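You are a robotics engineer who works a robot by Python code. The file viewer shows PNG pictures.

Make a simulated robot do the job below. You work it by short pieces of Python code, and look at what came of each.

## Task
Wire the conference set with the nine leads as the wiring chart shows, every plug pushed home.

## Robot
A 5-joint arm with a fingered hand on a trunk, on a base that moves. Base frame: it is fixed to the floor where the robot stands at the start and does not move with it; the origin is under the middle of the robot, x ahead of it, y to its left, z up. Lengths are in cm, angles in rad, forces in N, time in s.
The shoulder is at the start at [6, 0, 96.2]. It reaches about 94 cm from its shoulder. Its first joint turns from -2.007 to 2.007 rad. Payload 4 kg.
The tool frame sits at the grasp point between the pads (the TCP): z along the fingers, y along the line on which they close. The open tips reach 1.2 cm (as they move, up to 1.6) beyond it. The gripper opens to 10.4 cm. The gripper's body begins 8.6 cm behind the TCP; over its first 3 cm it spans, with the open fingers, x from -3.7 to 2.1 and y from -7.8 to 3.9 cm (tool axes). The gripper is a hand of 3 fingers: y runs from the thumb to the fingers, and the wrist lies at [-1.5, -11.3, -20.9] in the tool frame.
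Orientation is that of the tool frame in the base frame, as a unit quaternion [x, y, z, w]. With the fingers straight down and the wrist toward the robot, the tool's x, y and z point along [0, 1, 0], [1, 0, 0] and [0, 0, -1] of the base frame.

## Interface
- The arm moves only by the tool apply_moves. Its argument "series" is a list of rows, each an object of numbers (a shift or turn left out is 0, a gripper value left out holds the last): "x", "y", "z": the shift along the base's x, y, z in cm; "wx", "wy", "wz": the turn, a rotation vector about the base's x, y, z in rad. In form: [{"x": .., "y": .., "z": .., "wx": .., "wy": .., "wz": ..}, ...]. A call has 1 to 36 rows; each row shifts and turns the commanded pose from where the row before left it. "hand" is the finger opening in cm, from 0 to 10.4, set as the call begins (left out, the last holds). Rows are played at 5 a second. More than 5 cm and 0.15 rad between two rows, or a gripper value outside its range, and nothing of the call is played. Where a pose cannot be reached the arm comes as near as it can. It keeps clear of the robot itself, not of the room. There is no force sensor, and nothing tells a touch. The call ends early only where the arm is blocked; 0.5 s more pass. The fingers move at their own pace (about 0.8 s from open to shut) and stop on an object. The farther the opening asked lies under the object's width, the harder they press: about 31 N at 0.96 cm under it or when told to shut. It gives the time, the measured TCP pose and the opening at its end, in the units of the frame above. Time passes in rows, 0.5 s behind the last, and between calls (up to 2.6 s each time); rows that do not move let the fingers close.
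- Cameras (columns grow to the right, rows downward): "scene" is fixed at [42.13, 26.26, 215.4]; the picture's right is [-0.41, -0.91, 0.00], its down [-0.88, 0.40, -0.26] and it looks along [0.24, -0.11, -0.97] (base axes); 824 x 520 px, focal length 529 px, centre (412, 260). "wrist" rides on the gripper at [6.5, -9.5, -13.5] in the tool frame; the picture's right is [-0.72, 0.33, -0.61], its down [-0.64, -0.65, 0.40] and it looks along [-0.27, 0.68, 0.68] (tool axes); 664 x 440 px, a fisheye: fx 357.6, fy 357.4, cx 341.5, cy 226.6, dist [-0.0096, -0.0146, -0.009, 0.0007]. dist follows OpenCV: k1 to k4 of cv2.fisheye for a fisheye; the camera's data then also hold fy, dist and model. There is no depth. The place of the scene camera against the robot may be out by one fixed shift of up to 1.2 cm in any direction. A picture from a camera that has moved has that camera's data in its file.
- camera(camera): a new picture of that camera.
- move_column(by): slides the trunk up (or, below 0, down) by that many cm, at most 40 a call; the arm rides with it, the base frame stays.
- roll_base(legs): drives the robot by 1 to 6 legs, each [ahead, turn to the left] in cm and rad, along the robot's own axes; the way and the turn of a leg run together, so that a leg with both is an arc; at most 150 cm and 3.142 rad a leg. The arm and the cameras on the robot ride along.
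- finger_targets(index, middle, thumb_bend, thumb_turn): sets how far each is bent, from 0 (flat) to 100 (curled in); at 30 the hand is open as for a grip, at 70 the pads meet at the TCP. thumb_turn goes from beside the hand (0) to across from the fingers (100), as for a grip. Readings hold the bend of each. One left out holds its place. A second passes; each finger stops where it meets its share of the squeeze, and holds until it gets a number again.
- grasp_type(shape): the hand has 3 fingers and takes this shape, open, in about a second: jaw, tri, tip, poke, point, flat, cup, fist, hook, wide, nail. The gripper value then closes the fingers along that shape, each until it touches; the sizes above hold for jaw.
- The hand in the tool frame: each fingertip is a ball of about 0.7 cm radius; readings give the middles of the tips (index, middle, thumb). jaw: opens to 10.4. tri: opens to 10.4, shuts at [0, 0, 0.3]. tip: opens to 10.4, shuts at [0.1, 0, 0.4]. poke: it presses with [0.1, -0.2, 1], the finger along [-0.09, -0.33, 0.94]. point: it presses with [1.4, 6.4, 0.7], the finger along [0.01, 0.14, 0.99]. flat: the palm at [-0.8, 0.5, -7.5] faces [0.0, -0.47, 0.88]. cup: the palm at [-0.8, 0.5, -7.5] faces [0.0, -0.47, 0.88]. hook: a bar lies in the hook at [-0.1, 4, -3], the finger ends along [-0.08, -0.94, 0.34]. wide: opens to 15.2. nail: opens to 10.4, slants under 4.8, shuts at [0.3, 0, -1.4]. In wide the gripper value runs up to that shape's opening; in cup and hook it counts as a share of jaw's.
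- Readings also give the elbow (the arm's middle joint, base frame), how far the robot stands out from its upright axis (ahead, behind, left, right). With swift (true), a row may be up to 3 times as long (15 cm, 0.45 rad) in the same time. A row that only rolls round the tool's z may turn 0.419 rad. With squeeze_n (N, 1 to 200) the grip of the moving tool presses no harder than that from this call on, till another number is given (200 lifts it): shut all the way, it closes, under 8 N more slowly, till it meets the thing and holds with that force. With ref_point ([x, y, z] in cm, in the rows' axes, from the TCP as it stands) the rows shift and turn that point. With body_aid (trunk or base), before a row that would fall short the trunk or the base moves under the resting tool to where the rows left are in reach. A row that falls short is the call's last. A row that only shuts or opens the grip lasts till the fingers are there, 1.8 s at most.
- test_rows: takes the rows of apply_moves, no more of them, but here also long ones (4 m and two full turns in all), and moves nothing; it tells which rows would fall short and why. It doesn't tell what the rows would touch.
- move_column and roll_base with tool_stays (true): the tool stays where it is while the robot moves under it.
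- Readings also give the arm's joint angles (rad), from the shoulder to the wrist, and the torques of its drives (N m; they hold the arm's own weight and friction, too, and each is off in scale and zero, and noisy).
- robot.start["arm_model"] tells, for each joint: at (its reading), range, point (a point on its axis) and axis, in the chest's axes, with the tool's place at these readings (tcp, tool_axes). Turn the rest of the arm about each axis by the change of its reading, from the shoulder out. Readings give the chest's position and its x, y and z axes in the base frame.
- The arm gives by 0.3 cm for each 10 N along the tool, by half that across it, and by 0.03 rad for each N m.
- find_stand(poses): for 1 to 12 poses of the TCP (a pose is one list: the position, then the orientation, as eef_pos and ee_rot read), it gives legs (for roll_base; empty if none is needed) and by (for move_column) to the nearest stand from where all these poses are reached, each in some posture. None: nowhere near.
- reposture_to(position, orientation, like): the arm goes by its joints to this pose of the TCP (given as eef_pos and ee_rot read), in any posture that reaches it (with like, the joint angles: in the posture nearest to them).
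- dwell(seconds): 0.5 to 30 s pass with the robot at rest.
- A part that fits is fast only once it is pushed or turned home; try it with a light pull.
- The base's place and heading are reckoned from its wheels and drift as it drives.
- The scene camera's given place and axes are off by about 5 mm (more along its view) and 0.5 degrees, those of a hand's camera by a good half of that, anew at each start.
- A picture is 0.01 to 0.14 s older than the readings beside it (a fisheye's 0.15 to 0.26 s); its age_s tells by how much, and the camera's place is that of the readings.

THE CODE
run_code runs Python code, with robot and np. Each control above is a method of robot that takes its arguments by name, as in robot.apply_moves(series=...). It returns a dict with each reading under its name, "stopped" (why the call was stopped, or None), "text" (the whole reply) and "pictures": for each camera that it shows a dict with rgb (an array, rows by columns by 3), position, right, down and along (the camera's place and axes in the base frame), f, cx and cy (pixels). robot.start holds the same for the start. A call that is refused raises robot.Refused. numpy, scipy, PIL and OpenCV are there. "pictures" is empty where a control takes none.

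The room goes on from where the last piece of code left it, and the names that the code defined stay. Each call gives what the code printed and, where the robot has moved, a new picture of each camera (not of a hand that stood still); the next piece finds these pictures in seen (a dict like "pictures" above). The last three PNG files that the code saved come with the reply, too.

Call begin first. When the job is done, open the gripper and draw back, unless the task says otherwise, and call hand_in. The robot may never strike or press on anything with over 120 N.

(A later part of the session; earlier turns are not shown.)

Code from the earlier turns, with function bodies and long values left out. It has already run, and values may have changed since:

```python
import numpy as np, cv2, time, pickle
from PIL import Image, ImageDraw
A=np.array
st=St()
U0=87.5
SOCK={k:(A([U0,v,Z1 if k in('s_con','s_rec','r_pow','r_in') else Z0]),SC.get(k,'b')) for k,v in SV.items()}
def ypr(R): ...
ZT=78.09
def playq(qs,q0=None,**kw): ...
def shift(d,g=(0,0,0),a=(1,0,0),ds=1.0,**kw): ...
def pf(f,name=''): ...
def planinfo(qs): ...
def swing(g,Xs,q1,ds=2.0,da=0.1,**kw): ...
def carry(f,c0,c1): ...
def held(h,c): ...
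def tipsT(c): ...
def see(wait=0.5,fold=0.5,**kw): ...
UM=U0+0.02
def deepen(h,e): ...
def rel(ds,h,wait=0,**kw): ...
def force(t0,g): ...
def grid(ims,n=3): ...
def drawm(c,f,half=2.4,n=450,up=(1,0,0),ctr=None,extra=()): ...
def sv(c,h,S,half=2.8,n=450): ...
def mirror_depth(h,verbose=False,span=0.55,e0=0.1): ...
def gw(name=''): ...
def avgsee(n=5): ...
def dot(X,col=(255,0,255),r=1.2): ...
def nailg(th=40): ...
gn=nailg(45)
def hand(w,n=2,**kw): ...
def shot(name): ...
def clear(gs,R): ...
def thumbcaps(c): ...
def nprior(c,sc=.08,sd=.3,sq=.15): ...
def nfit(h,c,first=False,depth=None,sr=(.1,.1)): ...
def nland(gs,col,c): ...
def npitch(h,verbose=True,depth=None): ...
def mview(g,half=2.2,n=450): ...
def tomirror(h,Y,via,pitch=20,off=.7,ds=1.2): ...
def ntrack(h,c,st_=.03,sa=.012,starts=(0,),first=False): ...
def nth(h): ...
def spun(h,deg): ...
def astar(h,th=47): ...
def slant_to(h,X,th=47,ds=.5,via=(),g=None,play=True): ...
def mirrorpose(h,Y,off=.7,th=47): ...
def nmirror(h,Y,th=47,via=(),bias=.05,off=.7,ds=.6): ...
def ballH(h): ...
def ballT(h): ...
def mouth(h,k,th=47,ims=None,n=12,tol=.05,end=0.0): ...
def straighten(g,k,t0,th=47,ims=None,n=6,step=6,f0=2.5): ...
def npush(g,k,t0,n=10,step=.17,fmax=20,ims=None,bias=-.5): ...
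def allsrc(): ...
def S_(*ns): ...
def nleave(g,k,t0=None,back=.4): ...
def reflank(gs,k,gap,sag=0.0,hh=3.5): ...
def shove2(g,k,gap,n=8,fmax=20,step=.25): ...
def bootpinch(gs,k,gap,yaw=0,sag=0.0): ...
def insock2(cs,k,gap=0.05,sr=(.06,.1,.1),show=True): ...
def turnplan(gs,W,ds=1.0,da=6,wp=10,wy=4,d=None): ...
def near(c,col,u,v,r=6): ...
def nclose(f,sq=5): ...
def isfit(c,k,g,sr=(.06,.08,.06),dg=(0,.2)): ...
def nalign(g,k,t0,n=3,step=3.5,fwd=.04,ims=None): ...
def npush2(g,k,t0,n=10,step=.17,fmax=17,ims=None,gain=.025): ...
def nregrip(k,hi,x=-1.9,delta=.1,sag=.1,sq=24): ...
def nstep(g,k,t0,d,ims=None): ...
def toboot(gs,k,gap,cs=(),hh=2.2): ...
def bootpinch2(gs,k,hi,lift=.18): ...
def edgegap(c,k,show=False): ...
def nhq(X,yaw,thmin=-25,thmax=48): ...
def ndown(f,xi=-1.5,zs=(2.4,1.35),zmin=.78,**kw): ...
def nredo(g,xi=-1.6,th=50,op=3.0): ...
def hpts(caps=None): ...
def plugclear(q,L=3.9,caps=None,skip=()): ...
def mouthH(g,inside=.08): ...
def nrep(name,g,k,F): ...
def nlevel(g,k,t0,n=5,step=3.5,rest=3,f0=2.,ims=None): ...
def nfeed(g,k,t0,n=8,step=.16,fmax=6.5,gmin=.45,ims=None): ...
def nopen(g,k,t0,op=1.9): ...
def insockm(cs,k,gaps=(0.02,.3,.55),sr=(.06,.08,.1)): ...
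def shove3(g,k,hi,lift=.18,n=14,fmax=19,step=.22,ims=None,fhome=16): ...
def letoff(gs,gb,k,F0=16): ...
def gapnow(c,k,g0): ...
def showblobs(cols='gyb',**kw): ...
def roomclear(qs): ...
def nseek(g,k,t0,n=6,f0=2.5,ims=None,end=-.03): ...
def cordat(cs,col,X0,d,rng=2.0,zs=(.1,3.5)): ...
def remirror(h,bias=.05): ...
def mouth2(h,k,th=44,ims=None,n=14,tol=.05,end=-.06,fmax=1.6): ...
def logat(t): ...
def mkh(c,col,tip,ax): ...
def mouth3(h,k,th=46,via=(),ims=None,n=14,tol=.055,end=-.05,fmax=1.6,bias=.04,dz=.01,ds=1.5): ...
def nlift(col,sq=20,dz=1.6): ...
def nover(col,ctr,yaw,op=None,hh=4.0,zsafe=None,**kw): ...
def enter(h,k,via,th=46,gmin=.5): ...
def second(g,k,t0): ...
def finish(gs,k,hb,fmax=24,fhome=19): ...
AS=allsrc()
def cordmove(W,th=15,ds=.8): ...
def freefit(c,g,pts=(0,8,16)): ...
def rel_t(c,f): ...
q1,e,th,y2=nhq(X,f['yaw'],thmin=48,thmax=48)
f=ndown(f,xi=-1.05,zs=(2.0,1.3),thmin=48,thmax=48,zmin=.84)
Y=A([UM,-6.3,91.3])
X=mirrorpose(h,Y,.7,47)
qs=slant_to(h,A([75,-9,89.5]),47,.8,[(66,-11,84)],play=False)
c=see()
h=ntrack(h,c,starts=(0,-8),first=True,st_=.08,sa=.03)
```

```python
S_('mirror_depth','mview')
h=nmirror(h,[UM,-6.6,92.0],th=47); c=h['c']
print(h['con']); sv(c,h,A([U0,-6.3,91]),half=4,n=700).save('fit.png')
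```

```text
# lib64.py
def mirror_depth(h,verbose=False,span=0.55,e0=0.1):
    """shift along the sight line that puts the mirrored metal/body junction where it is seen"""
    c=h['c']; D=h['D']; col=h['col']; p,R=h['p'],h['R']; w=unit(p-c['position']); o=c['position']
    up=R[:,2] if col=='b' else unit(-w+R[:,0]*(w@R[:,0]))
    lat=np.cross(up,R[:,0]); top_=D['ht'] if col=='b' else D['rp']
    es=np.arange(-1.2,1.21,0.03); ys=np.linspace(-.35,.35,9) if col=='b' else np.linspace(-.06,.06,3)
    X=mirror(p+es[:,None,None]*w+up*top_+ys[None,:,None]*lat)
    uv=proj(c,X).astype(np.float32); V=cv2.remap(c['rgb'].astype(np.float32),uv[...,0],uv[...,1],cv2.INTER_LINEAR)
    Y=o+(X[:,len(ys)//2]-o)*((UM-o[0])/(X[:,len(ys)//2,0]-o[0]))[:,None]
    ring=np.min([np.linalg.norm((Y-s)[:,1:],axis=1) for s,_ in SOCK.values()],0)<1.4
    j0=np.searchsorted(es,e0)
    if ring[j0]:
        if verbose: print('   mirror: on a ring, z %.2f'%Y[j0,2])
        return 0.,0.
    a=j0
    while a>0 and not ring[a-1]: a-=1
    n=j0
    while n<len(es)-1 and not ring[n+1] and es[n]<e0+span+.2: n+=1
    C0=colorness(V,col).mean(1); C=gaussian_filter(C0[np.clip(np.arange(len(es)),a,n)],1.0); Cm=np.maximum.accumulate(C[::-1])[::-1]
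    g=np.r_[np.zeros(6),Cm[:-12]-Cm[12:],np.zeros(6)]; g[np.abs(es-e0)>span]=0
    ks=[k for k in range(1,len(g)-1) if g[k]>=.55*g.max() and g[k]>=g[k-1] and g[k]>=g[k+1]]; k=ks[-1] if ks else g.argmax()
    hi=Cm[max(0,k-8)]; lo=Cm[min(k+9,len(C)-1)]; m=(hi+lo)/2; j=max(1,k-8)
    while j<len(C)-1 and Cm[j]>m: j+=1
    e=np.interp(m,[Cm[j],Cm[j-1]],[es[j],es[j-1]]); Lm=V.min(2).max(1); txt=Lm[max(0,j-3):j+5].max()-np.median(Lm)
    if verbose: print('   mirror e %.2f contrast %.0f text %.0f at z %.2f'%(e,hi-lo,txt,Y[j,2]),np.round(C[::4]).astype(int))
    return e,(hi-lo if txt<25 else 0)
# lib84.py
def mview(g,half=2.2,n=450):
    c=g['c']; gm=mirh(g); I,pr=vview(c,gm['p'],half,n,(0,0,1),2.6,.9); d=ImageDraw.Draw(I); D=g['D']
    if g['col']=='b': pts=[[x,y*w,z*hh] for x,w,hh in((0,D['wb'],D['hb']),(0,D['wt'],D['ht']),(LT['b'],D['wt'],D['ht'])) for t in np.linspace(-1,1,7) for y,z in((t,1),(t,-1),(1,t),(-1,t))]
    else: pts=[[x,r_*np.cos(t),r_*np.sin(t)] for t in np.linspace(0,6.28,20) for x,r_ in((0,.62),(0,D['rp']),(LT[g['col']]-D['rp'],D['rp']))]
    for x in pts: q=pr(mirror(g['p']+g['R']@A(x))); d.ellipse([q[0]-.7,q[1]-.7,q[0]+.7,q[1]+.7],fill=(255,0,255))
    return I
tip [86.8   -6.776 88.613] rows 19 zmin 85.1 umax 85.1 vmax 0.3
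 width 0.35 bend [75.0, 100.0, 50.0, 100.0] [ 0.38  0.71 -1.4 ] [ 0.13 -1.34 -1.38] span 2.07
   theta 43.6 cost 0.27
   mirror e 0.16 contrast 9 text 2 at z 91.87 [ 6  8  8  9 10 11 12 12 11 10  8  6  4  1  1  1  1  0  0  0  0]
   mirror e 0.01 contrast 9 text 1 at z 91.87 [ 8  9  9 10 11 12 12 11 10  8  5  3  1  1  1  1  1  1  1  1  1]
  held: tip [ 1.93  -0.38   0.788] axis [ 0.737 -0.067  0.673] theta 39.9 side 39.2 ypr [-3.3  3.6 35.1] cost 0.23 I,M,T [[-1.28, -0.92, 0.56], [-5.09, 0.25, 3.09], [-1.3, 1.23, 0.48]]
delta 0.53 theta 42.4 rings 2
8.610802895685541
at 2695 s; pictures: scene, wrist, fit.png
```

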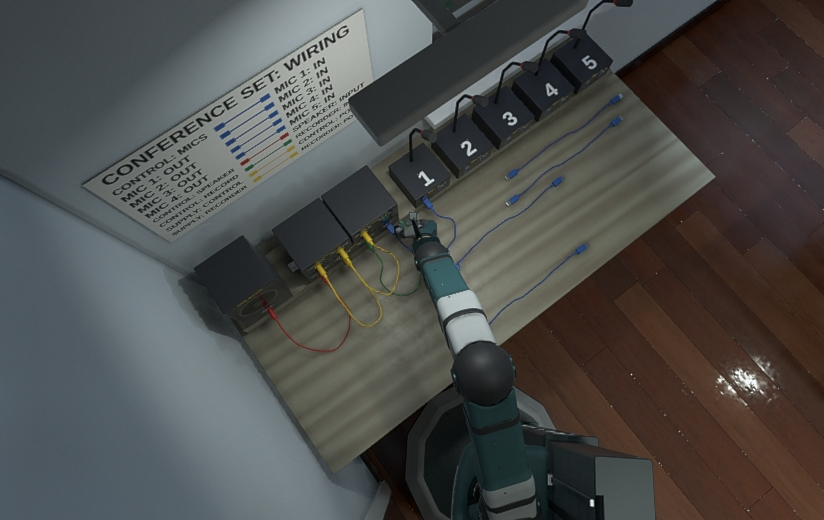

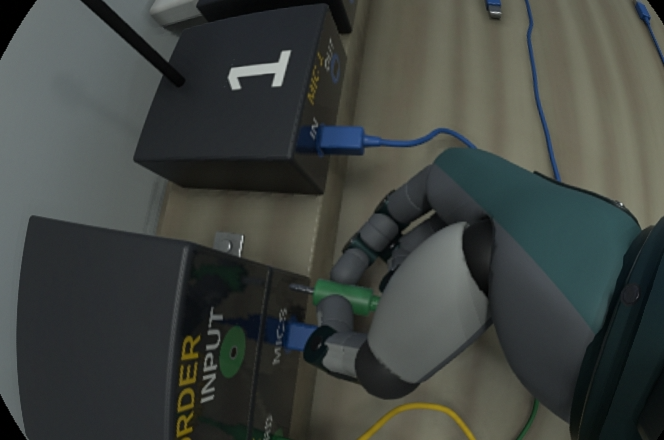

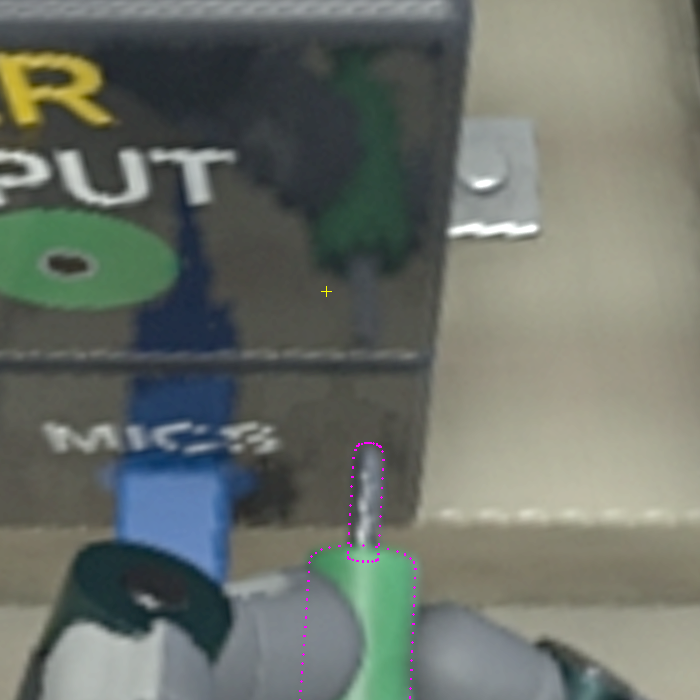

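```python
c=avgsee(4); h=ntrack(h,c); print(mirror_depth(h,True,span=.3,e0=0)); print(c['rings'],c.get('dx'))
grid([mview(h,2.2,700),drawm(c,h).resize((700,700))],2).save('fit.png'); S_('look','setest','ntrack','deltaof')
```

```text
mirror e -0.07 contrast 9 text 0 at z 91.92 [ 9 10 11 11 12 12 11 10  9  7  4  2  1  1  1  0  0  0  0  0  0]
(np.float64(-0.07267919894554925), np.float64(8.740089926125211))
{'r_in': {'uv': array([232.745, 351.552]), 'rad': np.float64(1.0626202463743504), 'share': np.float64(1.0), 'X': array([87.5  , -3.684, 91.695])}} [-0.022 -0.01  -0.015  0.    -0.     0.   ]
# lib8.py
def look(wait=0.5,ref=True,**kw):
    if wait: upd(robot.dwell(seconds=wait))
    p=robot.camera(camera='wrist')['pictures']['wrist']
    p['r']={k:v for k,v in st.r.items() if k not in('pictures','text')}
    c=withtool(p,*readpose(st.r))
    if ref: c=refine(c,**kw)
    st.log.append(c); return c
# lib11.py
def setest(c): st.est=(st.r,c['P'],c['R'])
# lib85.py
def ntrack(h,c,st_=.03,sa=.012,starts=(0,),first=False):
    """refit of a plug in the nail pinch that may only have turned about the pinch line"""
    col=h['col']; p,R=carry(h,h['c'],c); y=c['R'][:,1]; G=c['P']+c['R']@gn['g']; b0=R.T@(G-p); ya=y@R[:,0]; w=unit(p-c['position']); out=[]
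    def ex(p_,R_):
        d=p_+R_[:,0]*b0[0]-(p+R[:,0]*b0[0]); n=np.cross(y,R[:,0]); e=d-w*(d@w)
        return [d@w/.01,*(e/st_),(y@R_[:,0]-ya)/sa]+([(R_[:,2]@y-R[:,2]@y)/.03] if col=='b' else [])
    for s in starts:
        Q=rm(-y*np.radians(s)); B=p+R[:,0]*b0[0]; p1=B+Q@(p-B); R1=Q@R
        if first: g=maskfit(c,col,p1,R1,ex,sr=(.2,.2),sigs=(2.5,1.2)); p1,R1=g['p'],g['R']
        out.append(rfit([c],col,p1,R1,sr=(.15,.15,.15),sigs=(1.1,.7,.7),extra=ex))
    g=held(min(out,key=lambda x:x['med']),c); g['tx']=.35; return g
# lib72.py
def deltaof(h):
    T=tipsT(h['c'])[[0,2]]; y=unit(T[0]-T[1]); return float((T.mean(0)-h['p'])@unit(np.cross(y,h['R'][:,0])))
at 2696 s; pictures: scene, wrist, fit.png
```

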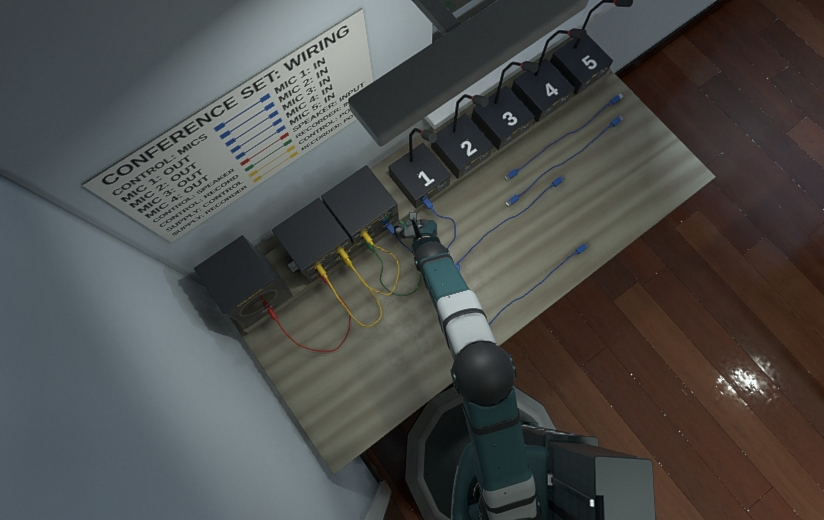

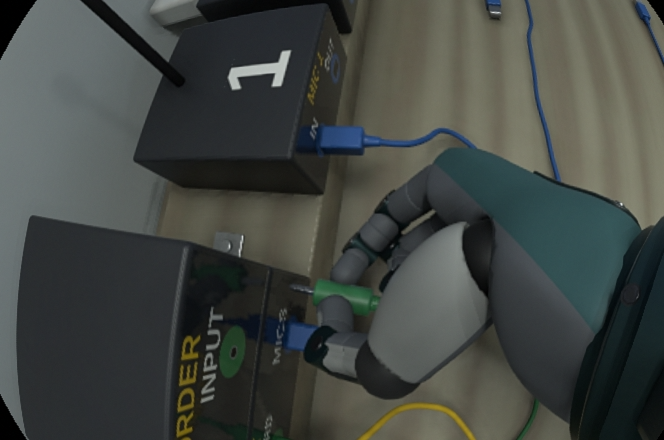

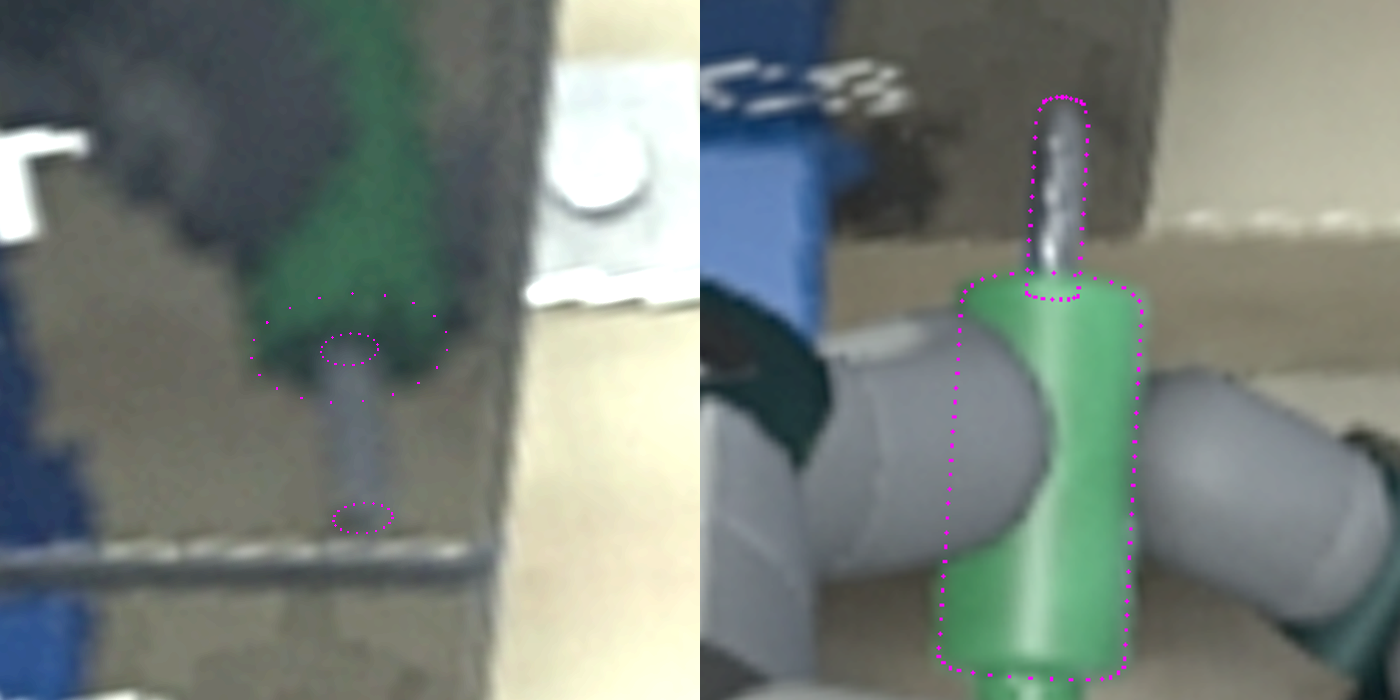

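```python
src=AS['mouth3'] if isinstance(AS['mouth3'],str) else AS['mouth3'][1]
src=src.replace("if len(c['rings'])<2 and d[0]>r: raise Halt('no rings')","if len(c['rings'])<1 and d[0]>r+.3: raise Halt('no rings')")
open('lib94.py','w').write(src+'\n'); exec(src)
h=deepen(h,-.02); k='r_in'; ims=[]
g,t0=mouth3(h,k,th=47,via=[(85.6,-6.5,90.5)],ims=ims,mir=False); st.last=(g,t0); nrep('mouth',g,k,force(t0,mouthH(g))); grid(ims[-8:],4).save('push.png')
```

```text
rows 4 zmin 86.3 umax 85.6 vmax 2.5 7.0
  ball-S [-0.4  -0.03  0.06] e 0.22 con 8 th 40.7 w 0.36 F [ 0.  0. -0.] cost 0.32 rings 3
  ball-S [-0.24 -0.02  0.14] e 0.27 con 13 th 38.7 w 0.36 F [ 0.1 -0.1  0. ] cost 0.27 rings 2
  ball-S [-0.23 -0.02  0.14] e 0.31 con 19 th 36.8 w 0.36 F [ 0.4  0.1 -0.2] cost 0.33 rings 2
  ball-S [-0.3   0.04 -0.02] e 0.09 con 14 th 37.2 w 0.36 F [ 0.4 -0.  -0.2] cost 0.33 rings 3
  ball-S [-0.15 -0.05 -0.06] e 0.19 con 27 th 37.6 w 0.36 F [ 0.2 -0.  -0. ] cost 0.30 rings 2
  ball-S [-0.16 -0.06 -0.03] e 0.25 con 26 th 38.6 w 0.36 F [ 0.3 -0.1 -0.3] cost 0.28 rings 3
  ball-S [-0.23 -0.01  0.05] e 0.31 con 18 th 37.6 w 0.36 F [ 0.7 -0.2 -0.5] cost 0.31 rings 3
  ball-S [-0.11  0.02 -0.02] e 0.15 con 21 th 37.8 w 0.36 F [ 0.9  0.  -0.3] cost 0.33 rings 3
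  ball-S [-0.08 -0.04  0.01] e 0.16 con 25 th 37.6 w 0.36 F [ 1.7 -0.4 -0.8] cost 0.29 rings 3
  resistance
  mouth gap 1.31 at mouth [-0.05  0.03] ypr [-3.3  9.3] th 37.6 pinch x -1.24 w 0.36 F [ 1.7 -0.4 -0.8] cost 0.29 rings 3
at 2707 s; pictures: scene, wrist, push.png
```

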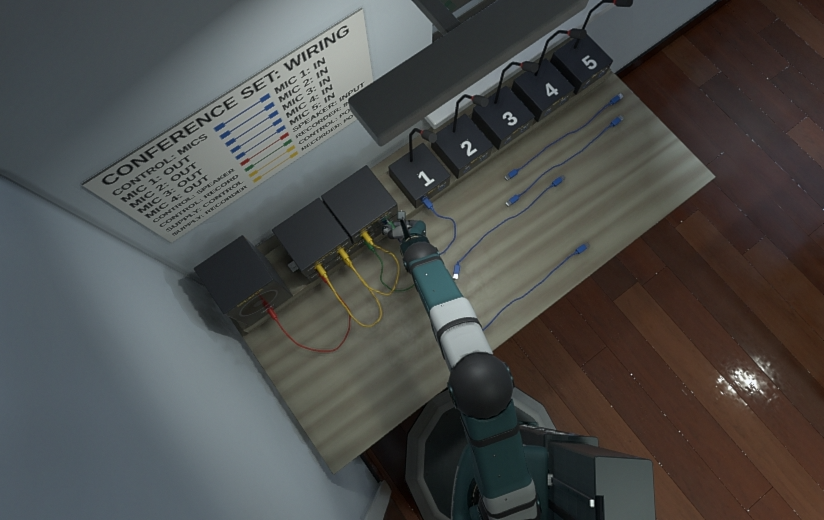

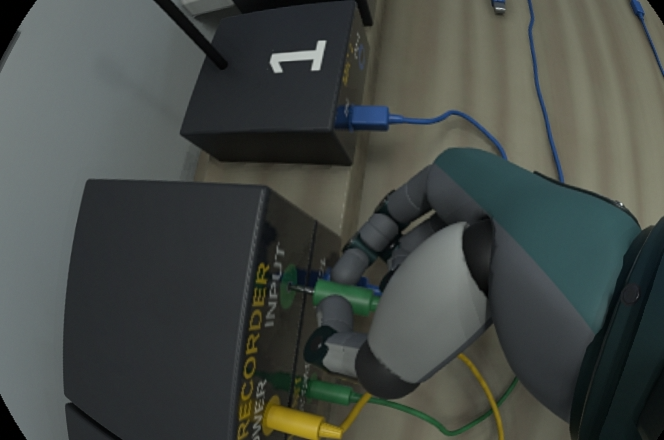

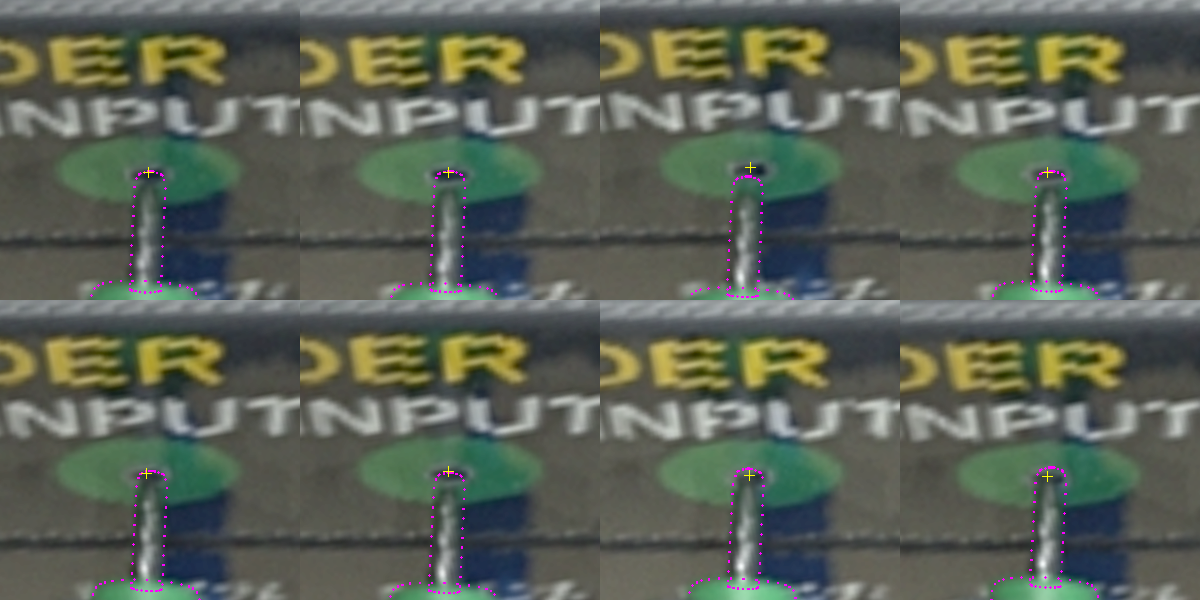

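```python
c=avgsee(3)
p,R=carry(h,h['c'],c); hx=dict(h); hx.update(p=p,R=R); hx=held(hx,c)
S=SOCK[k][0]; print('ball-S by mirror pose',np.round(ballT(hx)-S,2),ypr(R),'F',np.round(force(t0,mouthH(g)),1),c['rings'].keys(),c.get('dx'))
box=(270,250,400,340)
a=Image.fromarray(h['c']['rgb']).crop(box).resize((780,540),Image.BICUBIC); b=Image.fromarray(c['rgb']).crop(box).resize((780,540),Image.BICUBIC)
grid([a,b],2).save('a.png'); grid([sv(c,hx,S,half=1.5,n=600),sv(c,g,S,half=1.5,n=600)],2).save('fit.png')
```

```text
ball-S by mirror pose [-0.06 -0.02 -0.24] [-2.63   3.862 36.769] F [ 1.6 -0.3 -0.8] dict_keys(['c_rec', 'r_pow', 'r_in']) [-0.002  0.023  0.009  0.001  0.001  0.002]
at 2707 s; pictures: scene, wrist, a.png, fit.png
```

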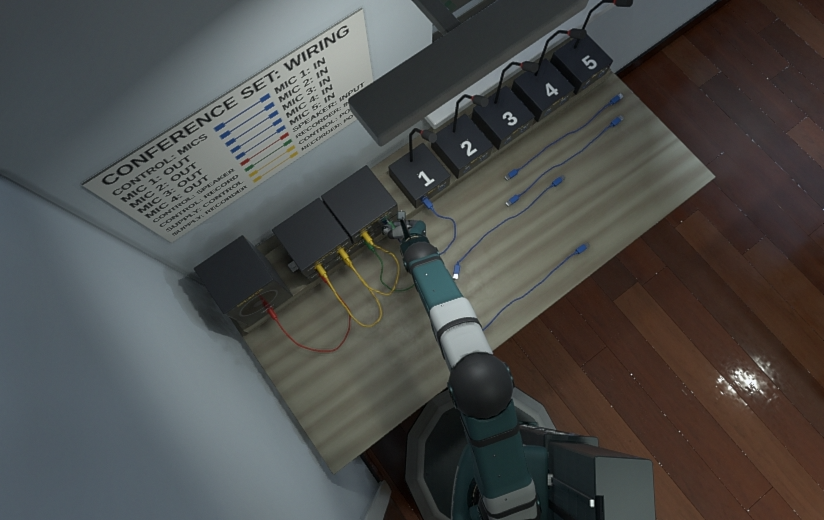

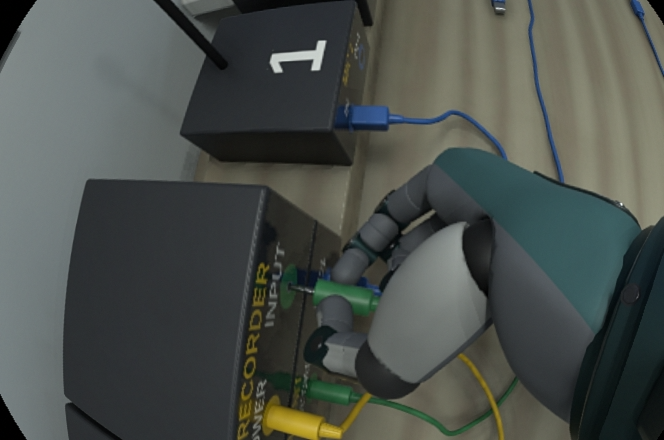

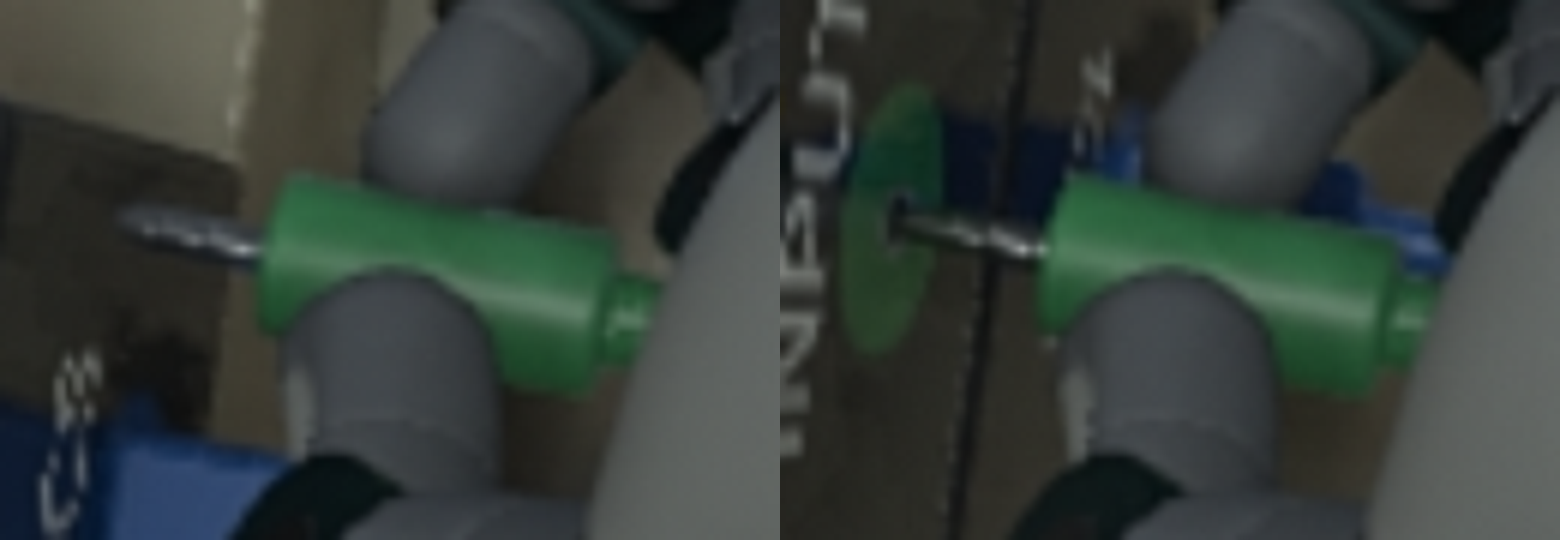

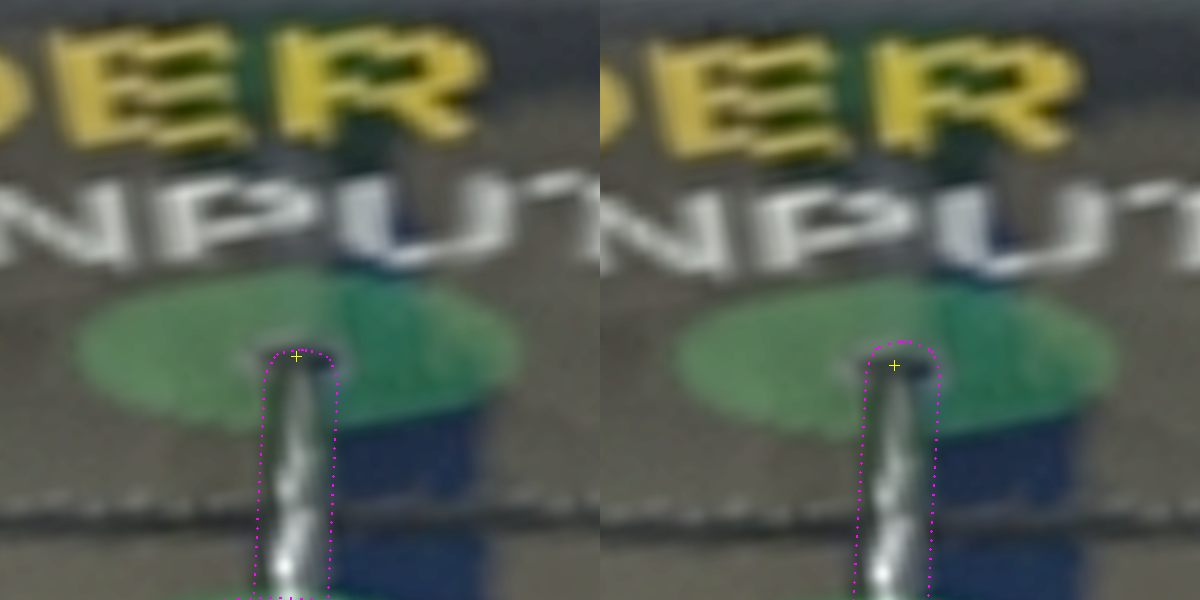

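```python
def fixedpose(h,c):
    p,R=carry(h,h['c'],c); x=dict(h); x.update(p=p,R=R); return held(x,c)
def pstep(d,h,k,t0,ims,half=1.6):
    rel([d],h); c=see(); x=fixedpose(h,c); S=SOCK[k][0]; F=force(t0,ballH(x))
    print('  ball-S',np.round(ballT(x)-S,2),'w',st.r['grip_width'],'F',np.round(F,1),'rings',len(c['rings'])); ims.append(sv(c,x,S,half=half,n=350)); return x,F
ims=[]
for d in ([0,0,.07],[0,0,.07],[.04,0,.03],[.08,0,0]):
    x,F=pstep(d,h,k,t0,ims)
    if F[0]>2.5: break
grid(ims,4).save('push.png')
```

```text
ball-S [ 0.01  0.01 -0.14] w 0.36 F [ 1.5 -0.3 -1. ] rings 2
  ball-S [ 0.01  0.01 -0.15] w 0.36 F [ 0.8 -0.1 -0.6] rings 3
  ball-S [ 0.01  0.01 -0.15] w 0.36 F [ 1.  -0.3 -0.7] rings 3
  ball-S [ 0.11  0.   -0.04] w 0.36 F [ 1.   0.1 -0.5] rings 3
at 2711 s; pictures: scene, wrist, push.png
```

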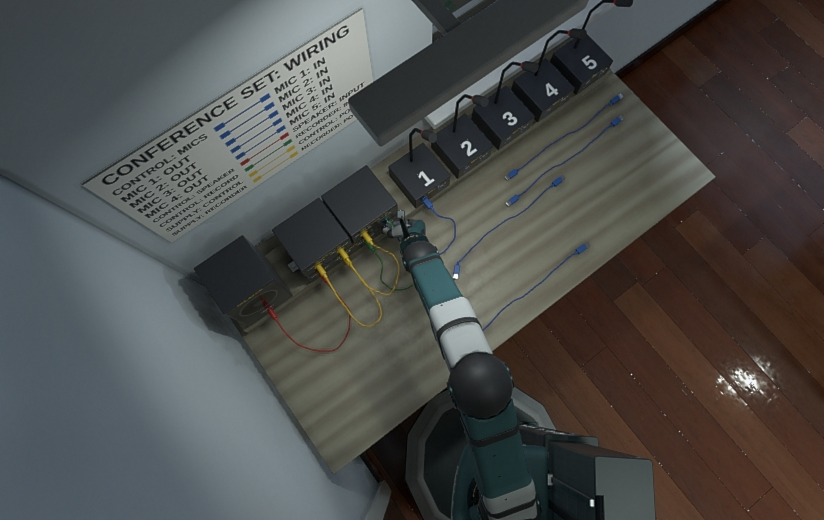

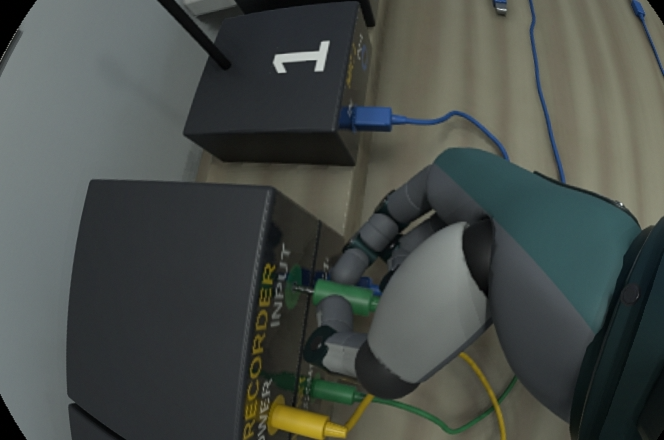

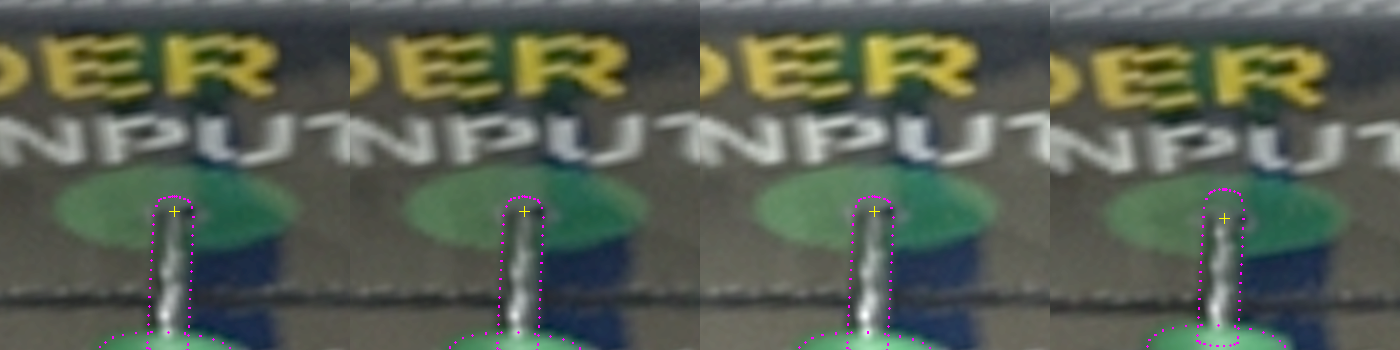

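```python
ims=[]
for j in range(8):
    x,F=pstep([.13,*np.clip(-F[1:]*.03,-.05,.05)],h,k,t0,ims,half=2.4); gap=U0-x['p'][0]; print('     gap %.2f'%gap)
    if F[0]>5.5 or gap<.42 or U0-tipsT(x['c'])[[0,2],0].max()<1.1: break
g=ntrack(x,x['c'],st_=.05,sa=.02); nrep('feed',g,k,F); st.last=(g,t0)
grid(ims,4).save('push.png'); S_('nopen','toboot','bootpinch2','shove3','letoff')
```

```text
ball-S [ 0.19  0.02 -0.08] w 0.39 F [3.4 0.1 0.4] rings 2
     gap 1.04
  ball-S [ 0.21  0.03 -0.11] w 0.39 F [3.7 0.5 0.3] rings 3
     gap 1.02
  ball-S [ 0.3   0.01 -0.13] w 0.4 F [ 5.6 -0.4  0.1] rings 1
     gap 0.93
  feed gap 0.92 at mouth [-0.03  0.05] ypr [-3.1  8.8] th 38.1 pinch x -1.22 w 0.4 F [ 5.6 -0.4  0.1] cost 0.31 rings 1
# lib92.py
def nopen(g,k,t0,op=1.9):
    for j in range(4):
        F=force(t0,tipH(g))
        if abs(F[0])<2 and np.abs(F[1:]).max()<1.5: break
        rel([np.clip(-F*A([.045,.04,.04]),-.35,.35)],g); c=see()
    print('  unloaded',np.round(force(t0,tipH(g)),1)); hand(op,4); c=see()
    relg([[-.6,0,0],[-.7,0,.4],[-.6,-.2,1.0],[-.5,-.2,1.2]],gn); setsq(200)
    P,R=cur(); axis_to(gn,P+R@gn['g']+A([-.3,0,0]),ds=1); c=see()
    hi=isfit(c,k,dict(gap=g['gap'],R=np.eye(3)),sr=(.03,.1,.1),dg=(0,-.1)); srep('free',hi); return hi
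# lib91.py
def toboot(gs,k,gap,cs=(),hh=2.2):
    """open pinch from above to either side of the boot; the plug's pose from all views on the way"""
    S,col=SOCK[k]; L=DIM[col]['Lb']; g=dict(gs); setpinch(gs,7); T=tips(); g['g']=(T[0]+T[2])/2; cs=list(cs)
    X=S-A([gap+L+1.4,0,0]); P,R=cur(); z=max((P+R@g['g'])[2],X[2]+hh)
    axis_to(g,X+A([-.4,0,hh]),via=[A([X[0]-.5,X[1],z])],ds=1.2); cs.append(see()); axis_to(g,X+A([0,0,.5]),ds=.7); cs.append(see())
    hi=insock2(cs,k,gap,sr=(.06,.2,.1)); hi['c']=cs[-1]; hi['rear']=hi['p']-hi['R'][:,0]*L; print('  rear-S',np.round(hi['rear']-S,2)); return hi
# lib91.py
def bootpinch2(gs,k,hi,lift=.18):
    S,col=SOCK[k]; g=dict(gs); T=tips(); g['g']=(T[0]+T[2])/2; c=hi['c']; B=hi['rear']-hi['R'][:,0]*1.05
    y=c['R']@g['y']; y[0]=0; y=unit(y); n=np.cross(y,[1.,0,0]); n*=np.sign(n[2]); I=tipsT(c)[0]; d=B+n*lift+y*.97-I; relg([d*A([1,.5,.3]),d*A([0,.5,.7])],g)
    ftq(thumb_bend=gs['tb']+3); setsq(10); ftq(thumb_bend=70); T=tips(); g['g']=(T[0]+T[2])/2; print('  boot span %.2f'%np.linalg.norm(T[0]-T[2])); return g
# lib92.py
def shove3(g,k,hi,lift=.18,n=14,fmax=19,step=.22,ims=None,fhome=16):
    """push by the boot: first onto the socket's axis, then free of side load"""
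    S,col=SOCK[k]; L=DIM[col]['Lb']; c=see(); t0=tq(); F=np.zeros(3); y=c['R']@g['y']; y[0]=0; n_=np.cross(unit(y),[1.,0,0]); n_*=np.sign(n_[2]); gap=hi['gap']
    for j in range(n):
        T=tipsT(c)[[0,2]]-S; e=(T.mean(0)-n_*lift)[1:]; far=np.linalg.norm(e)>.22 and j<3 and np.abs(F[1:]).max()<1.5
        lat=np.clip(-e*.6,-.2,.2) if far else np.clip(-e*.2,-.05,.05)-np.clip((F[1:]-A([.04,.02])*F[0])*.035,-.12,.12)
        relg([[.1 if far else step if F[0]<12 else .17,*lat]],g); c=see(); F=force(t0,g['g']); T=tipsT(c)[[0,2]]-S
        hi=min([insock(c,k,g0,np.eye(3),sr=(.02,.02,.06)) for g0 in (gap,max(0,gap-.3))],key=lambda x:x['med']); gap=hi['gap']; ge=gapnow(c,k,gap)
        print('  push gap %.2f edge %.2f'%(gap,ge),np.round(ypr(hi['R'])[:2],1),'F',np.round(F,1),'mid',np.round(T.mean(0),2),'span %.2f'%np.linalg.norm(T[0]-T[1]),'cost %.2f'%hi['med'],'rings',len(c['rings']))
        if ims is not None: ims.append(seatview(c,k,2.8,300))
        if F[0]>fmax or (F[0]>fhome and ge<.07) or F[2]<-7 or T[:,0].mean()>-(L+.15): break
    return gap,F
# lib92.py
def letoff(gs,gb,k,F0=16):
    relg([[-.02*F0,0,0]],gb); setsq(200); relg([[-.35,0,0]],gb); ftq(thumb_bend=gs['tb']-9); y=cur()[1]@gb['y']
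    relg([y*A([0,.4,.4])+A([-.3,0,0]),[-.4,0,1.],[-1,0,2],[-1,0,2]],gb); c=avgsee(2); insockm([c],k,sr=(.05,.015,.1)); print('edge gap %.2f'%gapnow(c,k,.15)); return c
at 2714 s; pictures: scene, wrist, push.png
```

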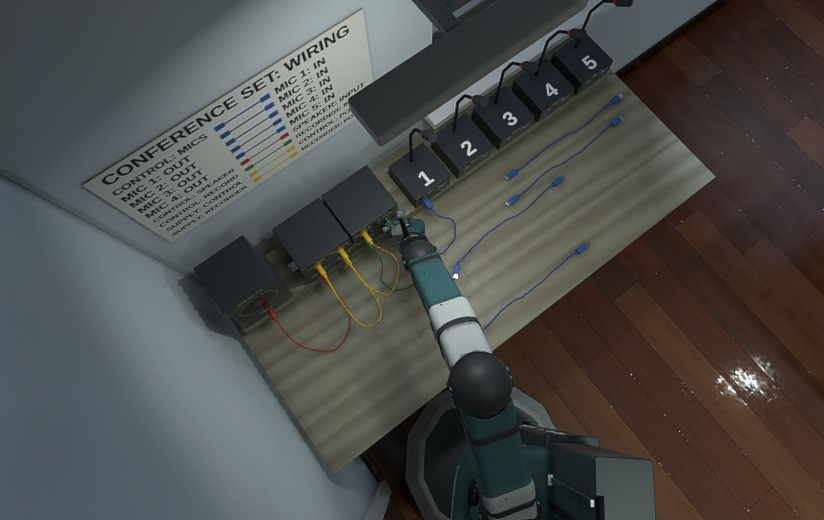

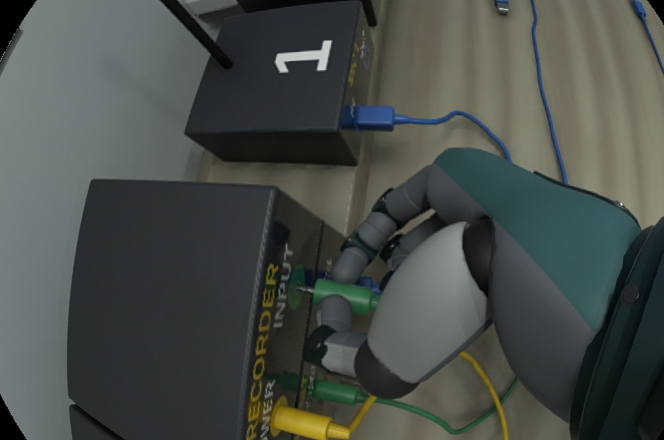

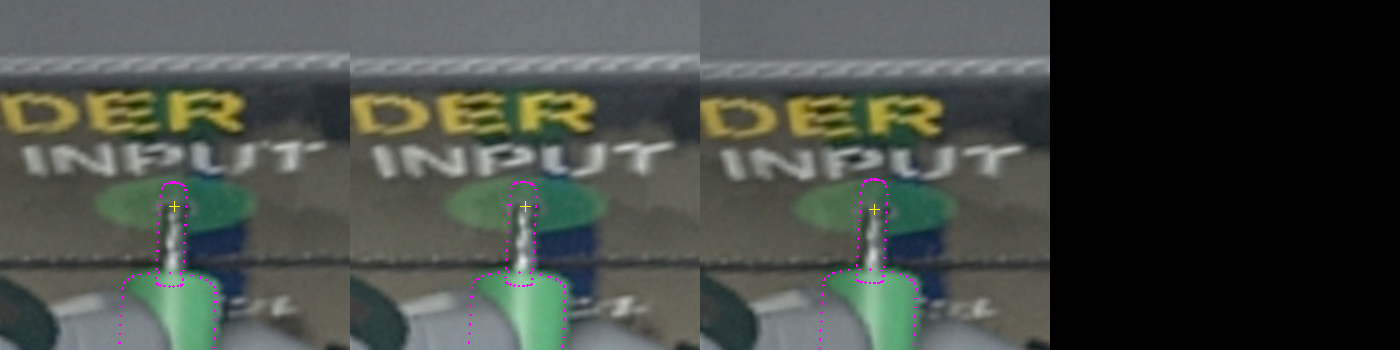

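```python
ims=[]
g=nlevel(g,k,t0,n=2,step=3.2,rest=2.5,f0=3.,ims=ims); st.last=(g,t0)
grid(ims,4).save('push.png')
```

```text
level gap 0.81 at mouth [-0.01  0.14] ypr [-3.4  8.1] th 35.5 pinch x -1.22 w 0.4 F [3.2 1.1 0.8] cost 0.30 rings 2
  level gap 0.77 at mouth [-0.03  0.26] ypr [-1.2  5.9] th 35.4 pinch x -1.24 w 0.4 F [ 2.3 -0.4  1. ] cost 0.30 rings 1
at 2717 s; pictures: scene, wrist, push.png
```

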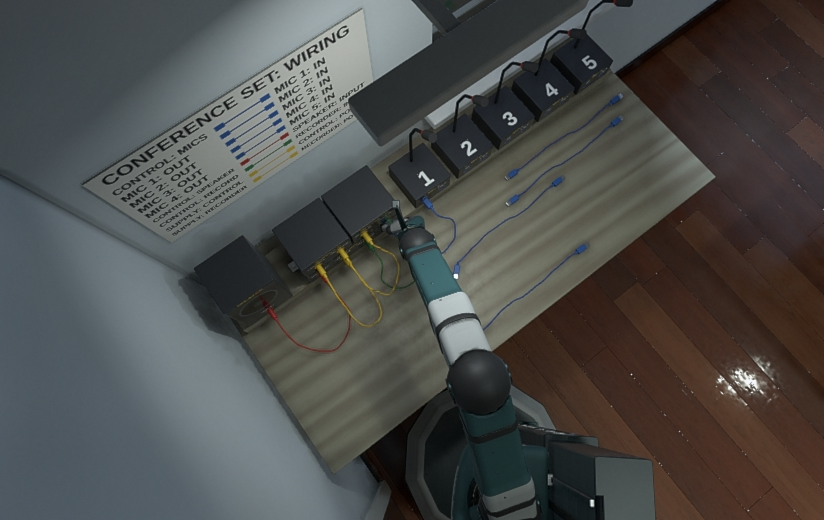

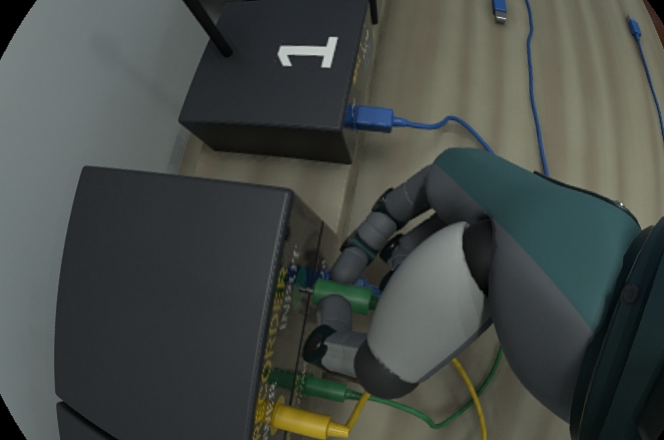

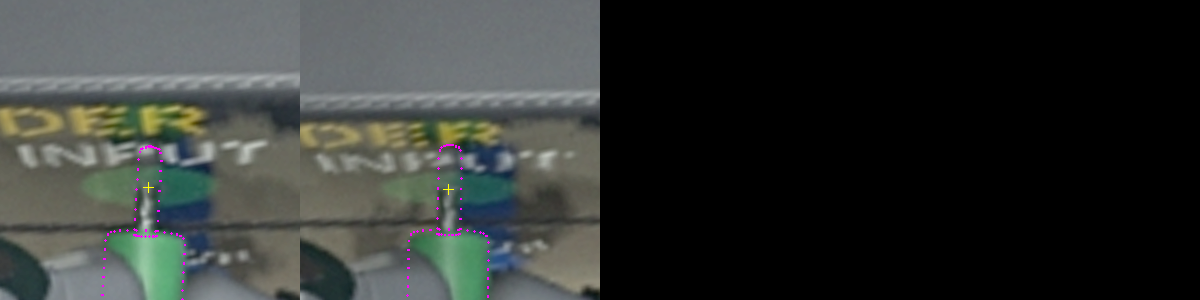

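```python
ims=[]; F=force(t0,mouthH(g))
for j in range(6):
    x,F=pstep([.13,*np.clip(-F[1:]*.03,-.05,.05)],h,k,t0,ims,half=2.4); gap=U0-x['p'][0]; print('     gap %.2f'%gap,np.round(ypr(x['R'])[:2],1))
    if F[0]>6.5 or gap<.35 or U0-tipsT(x['c'])[[0,2],0].max()<1.1: break
g=ntrack(x,x['c'],st_=.05,sa=.02); nrep('feed',g,k,F); st.last=(g,t0)
grid(ims,4).save('push.png')
```

```text
ball-S [ 0.48  0.03 -0.12] w 0.4 F [2.8 0.  0.9] rings 1
     gap 0.76 [-0.5 -2.2]
  ball-S [ 0.58 -0.04 -0.13] w 0.4 F [3.3 0.1 0.2] rings 0
     gap 0.65 [-0.5 -2.1]
  ball-S [ 0.63 -0.06 -0.12] w 0.4 F [ 5.1 -0.2  0.8] rings 0
     gap 0.60 [-0.5 -2.2]
  ball-S [ 0.68 -0.03 -0.15] w 0.4 F [ 7.1 -0.1  0.1] rings 0
     gap 0.56 [-0.5 -2.1]
  feed gap 0.55 at mouth [-0.06 -0.15] ypr [-1. -3.] th 42.7 pinch x -1.26 w 0.4 F [ 7.1 -0.1  0.1] cost 0.28 rings 0
at 2720 s; pictures: scene, wrist, push.png
```

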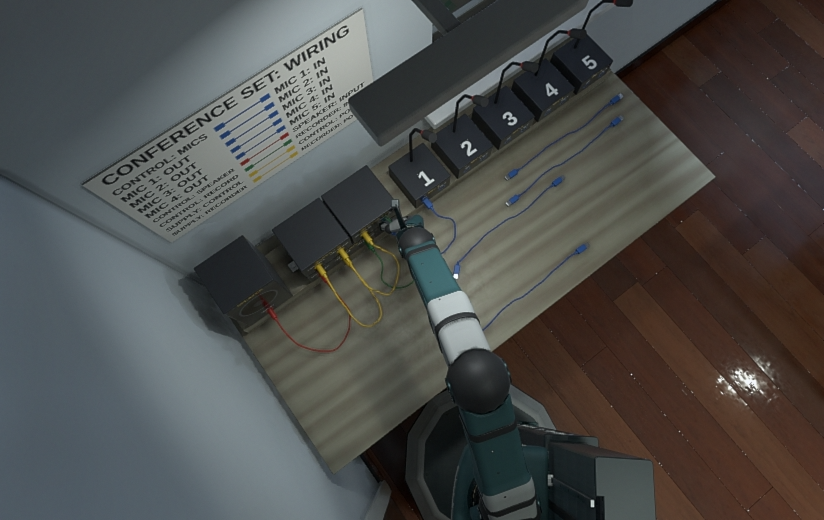

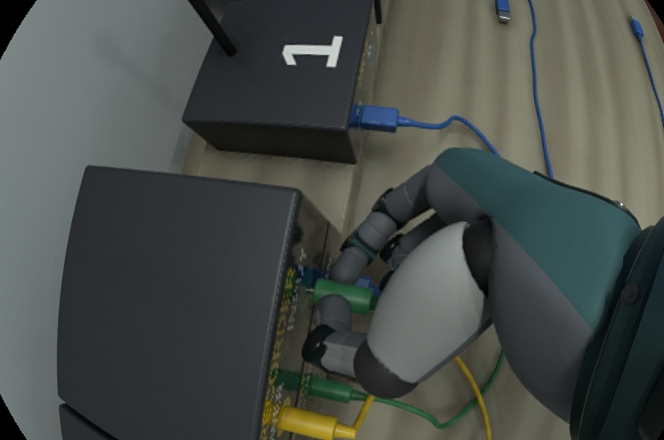

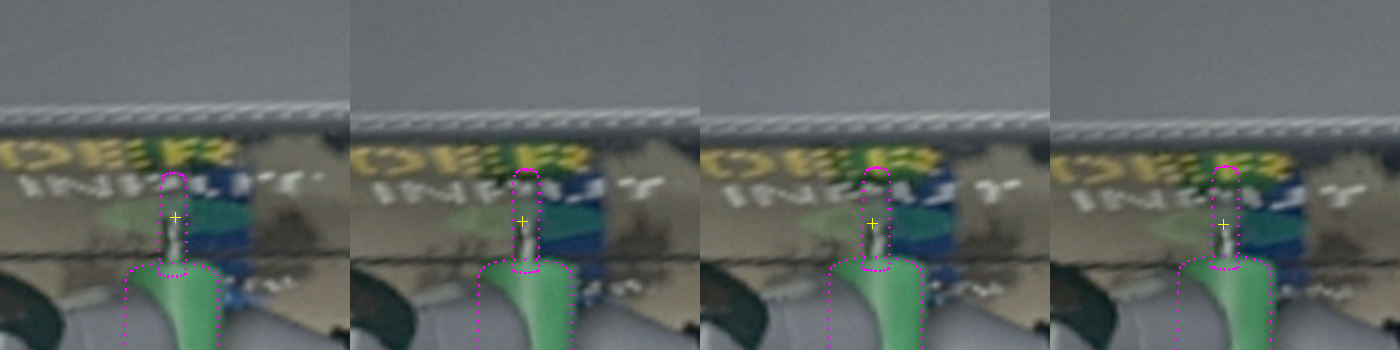

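```python
ims=[]
for j in range(3):
    x,F=pstep([.11,*np.clip(-F[1:]*.03,-.05,.05)],h,k,t0,ims,half=2.4); g=ntrack(x,x['c'],st_=.06,sa=.02); nrep('feed',g,k,F)
    if F[0]>9.3 or g['gap']<.3 or st.r['grip_width']<.28: break
st.last=(g,t0); grid(ims,4).save('push.png')
```

```text
ball-S [ 0.73 -0.04 -0.08] w 0.39 F [8.4 0.4 0.7] rings 0
  feed gap 0.48 at mouth [-0.07 -0.04] ypr [-1.1 -1.8] th 41.8 pinch x -1.25 w 0.39 F [8.4 0.4 0.7] cost 0.34 rings 0
  ball-S [ 0.8  -0.03 -0.15] w 0.39 F [ 9.8 -0.4  0.6] rings 0
  feed gap 0.42 at mouth [-0.03 -0.12] ypr [-0.  -2.2] th 42.6 pinch x -1.27 w 0.39 F [ 9.8 -0.4  0.6] cost 0.37 rings 0
at 2722 s; pictures: scene, wrist, push.png
```

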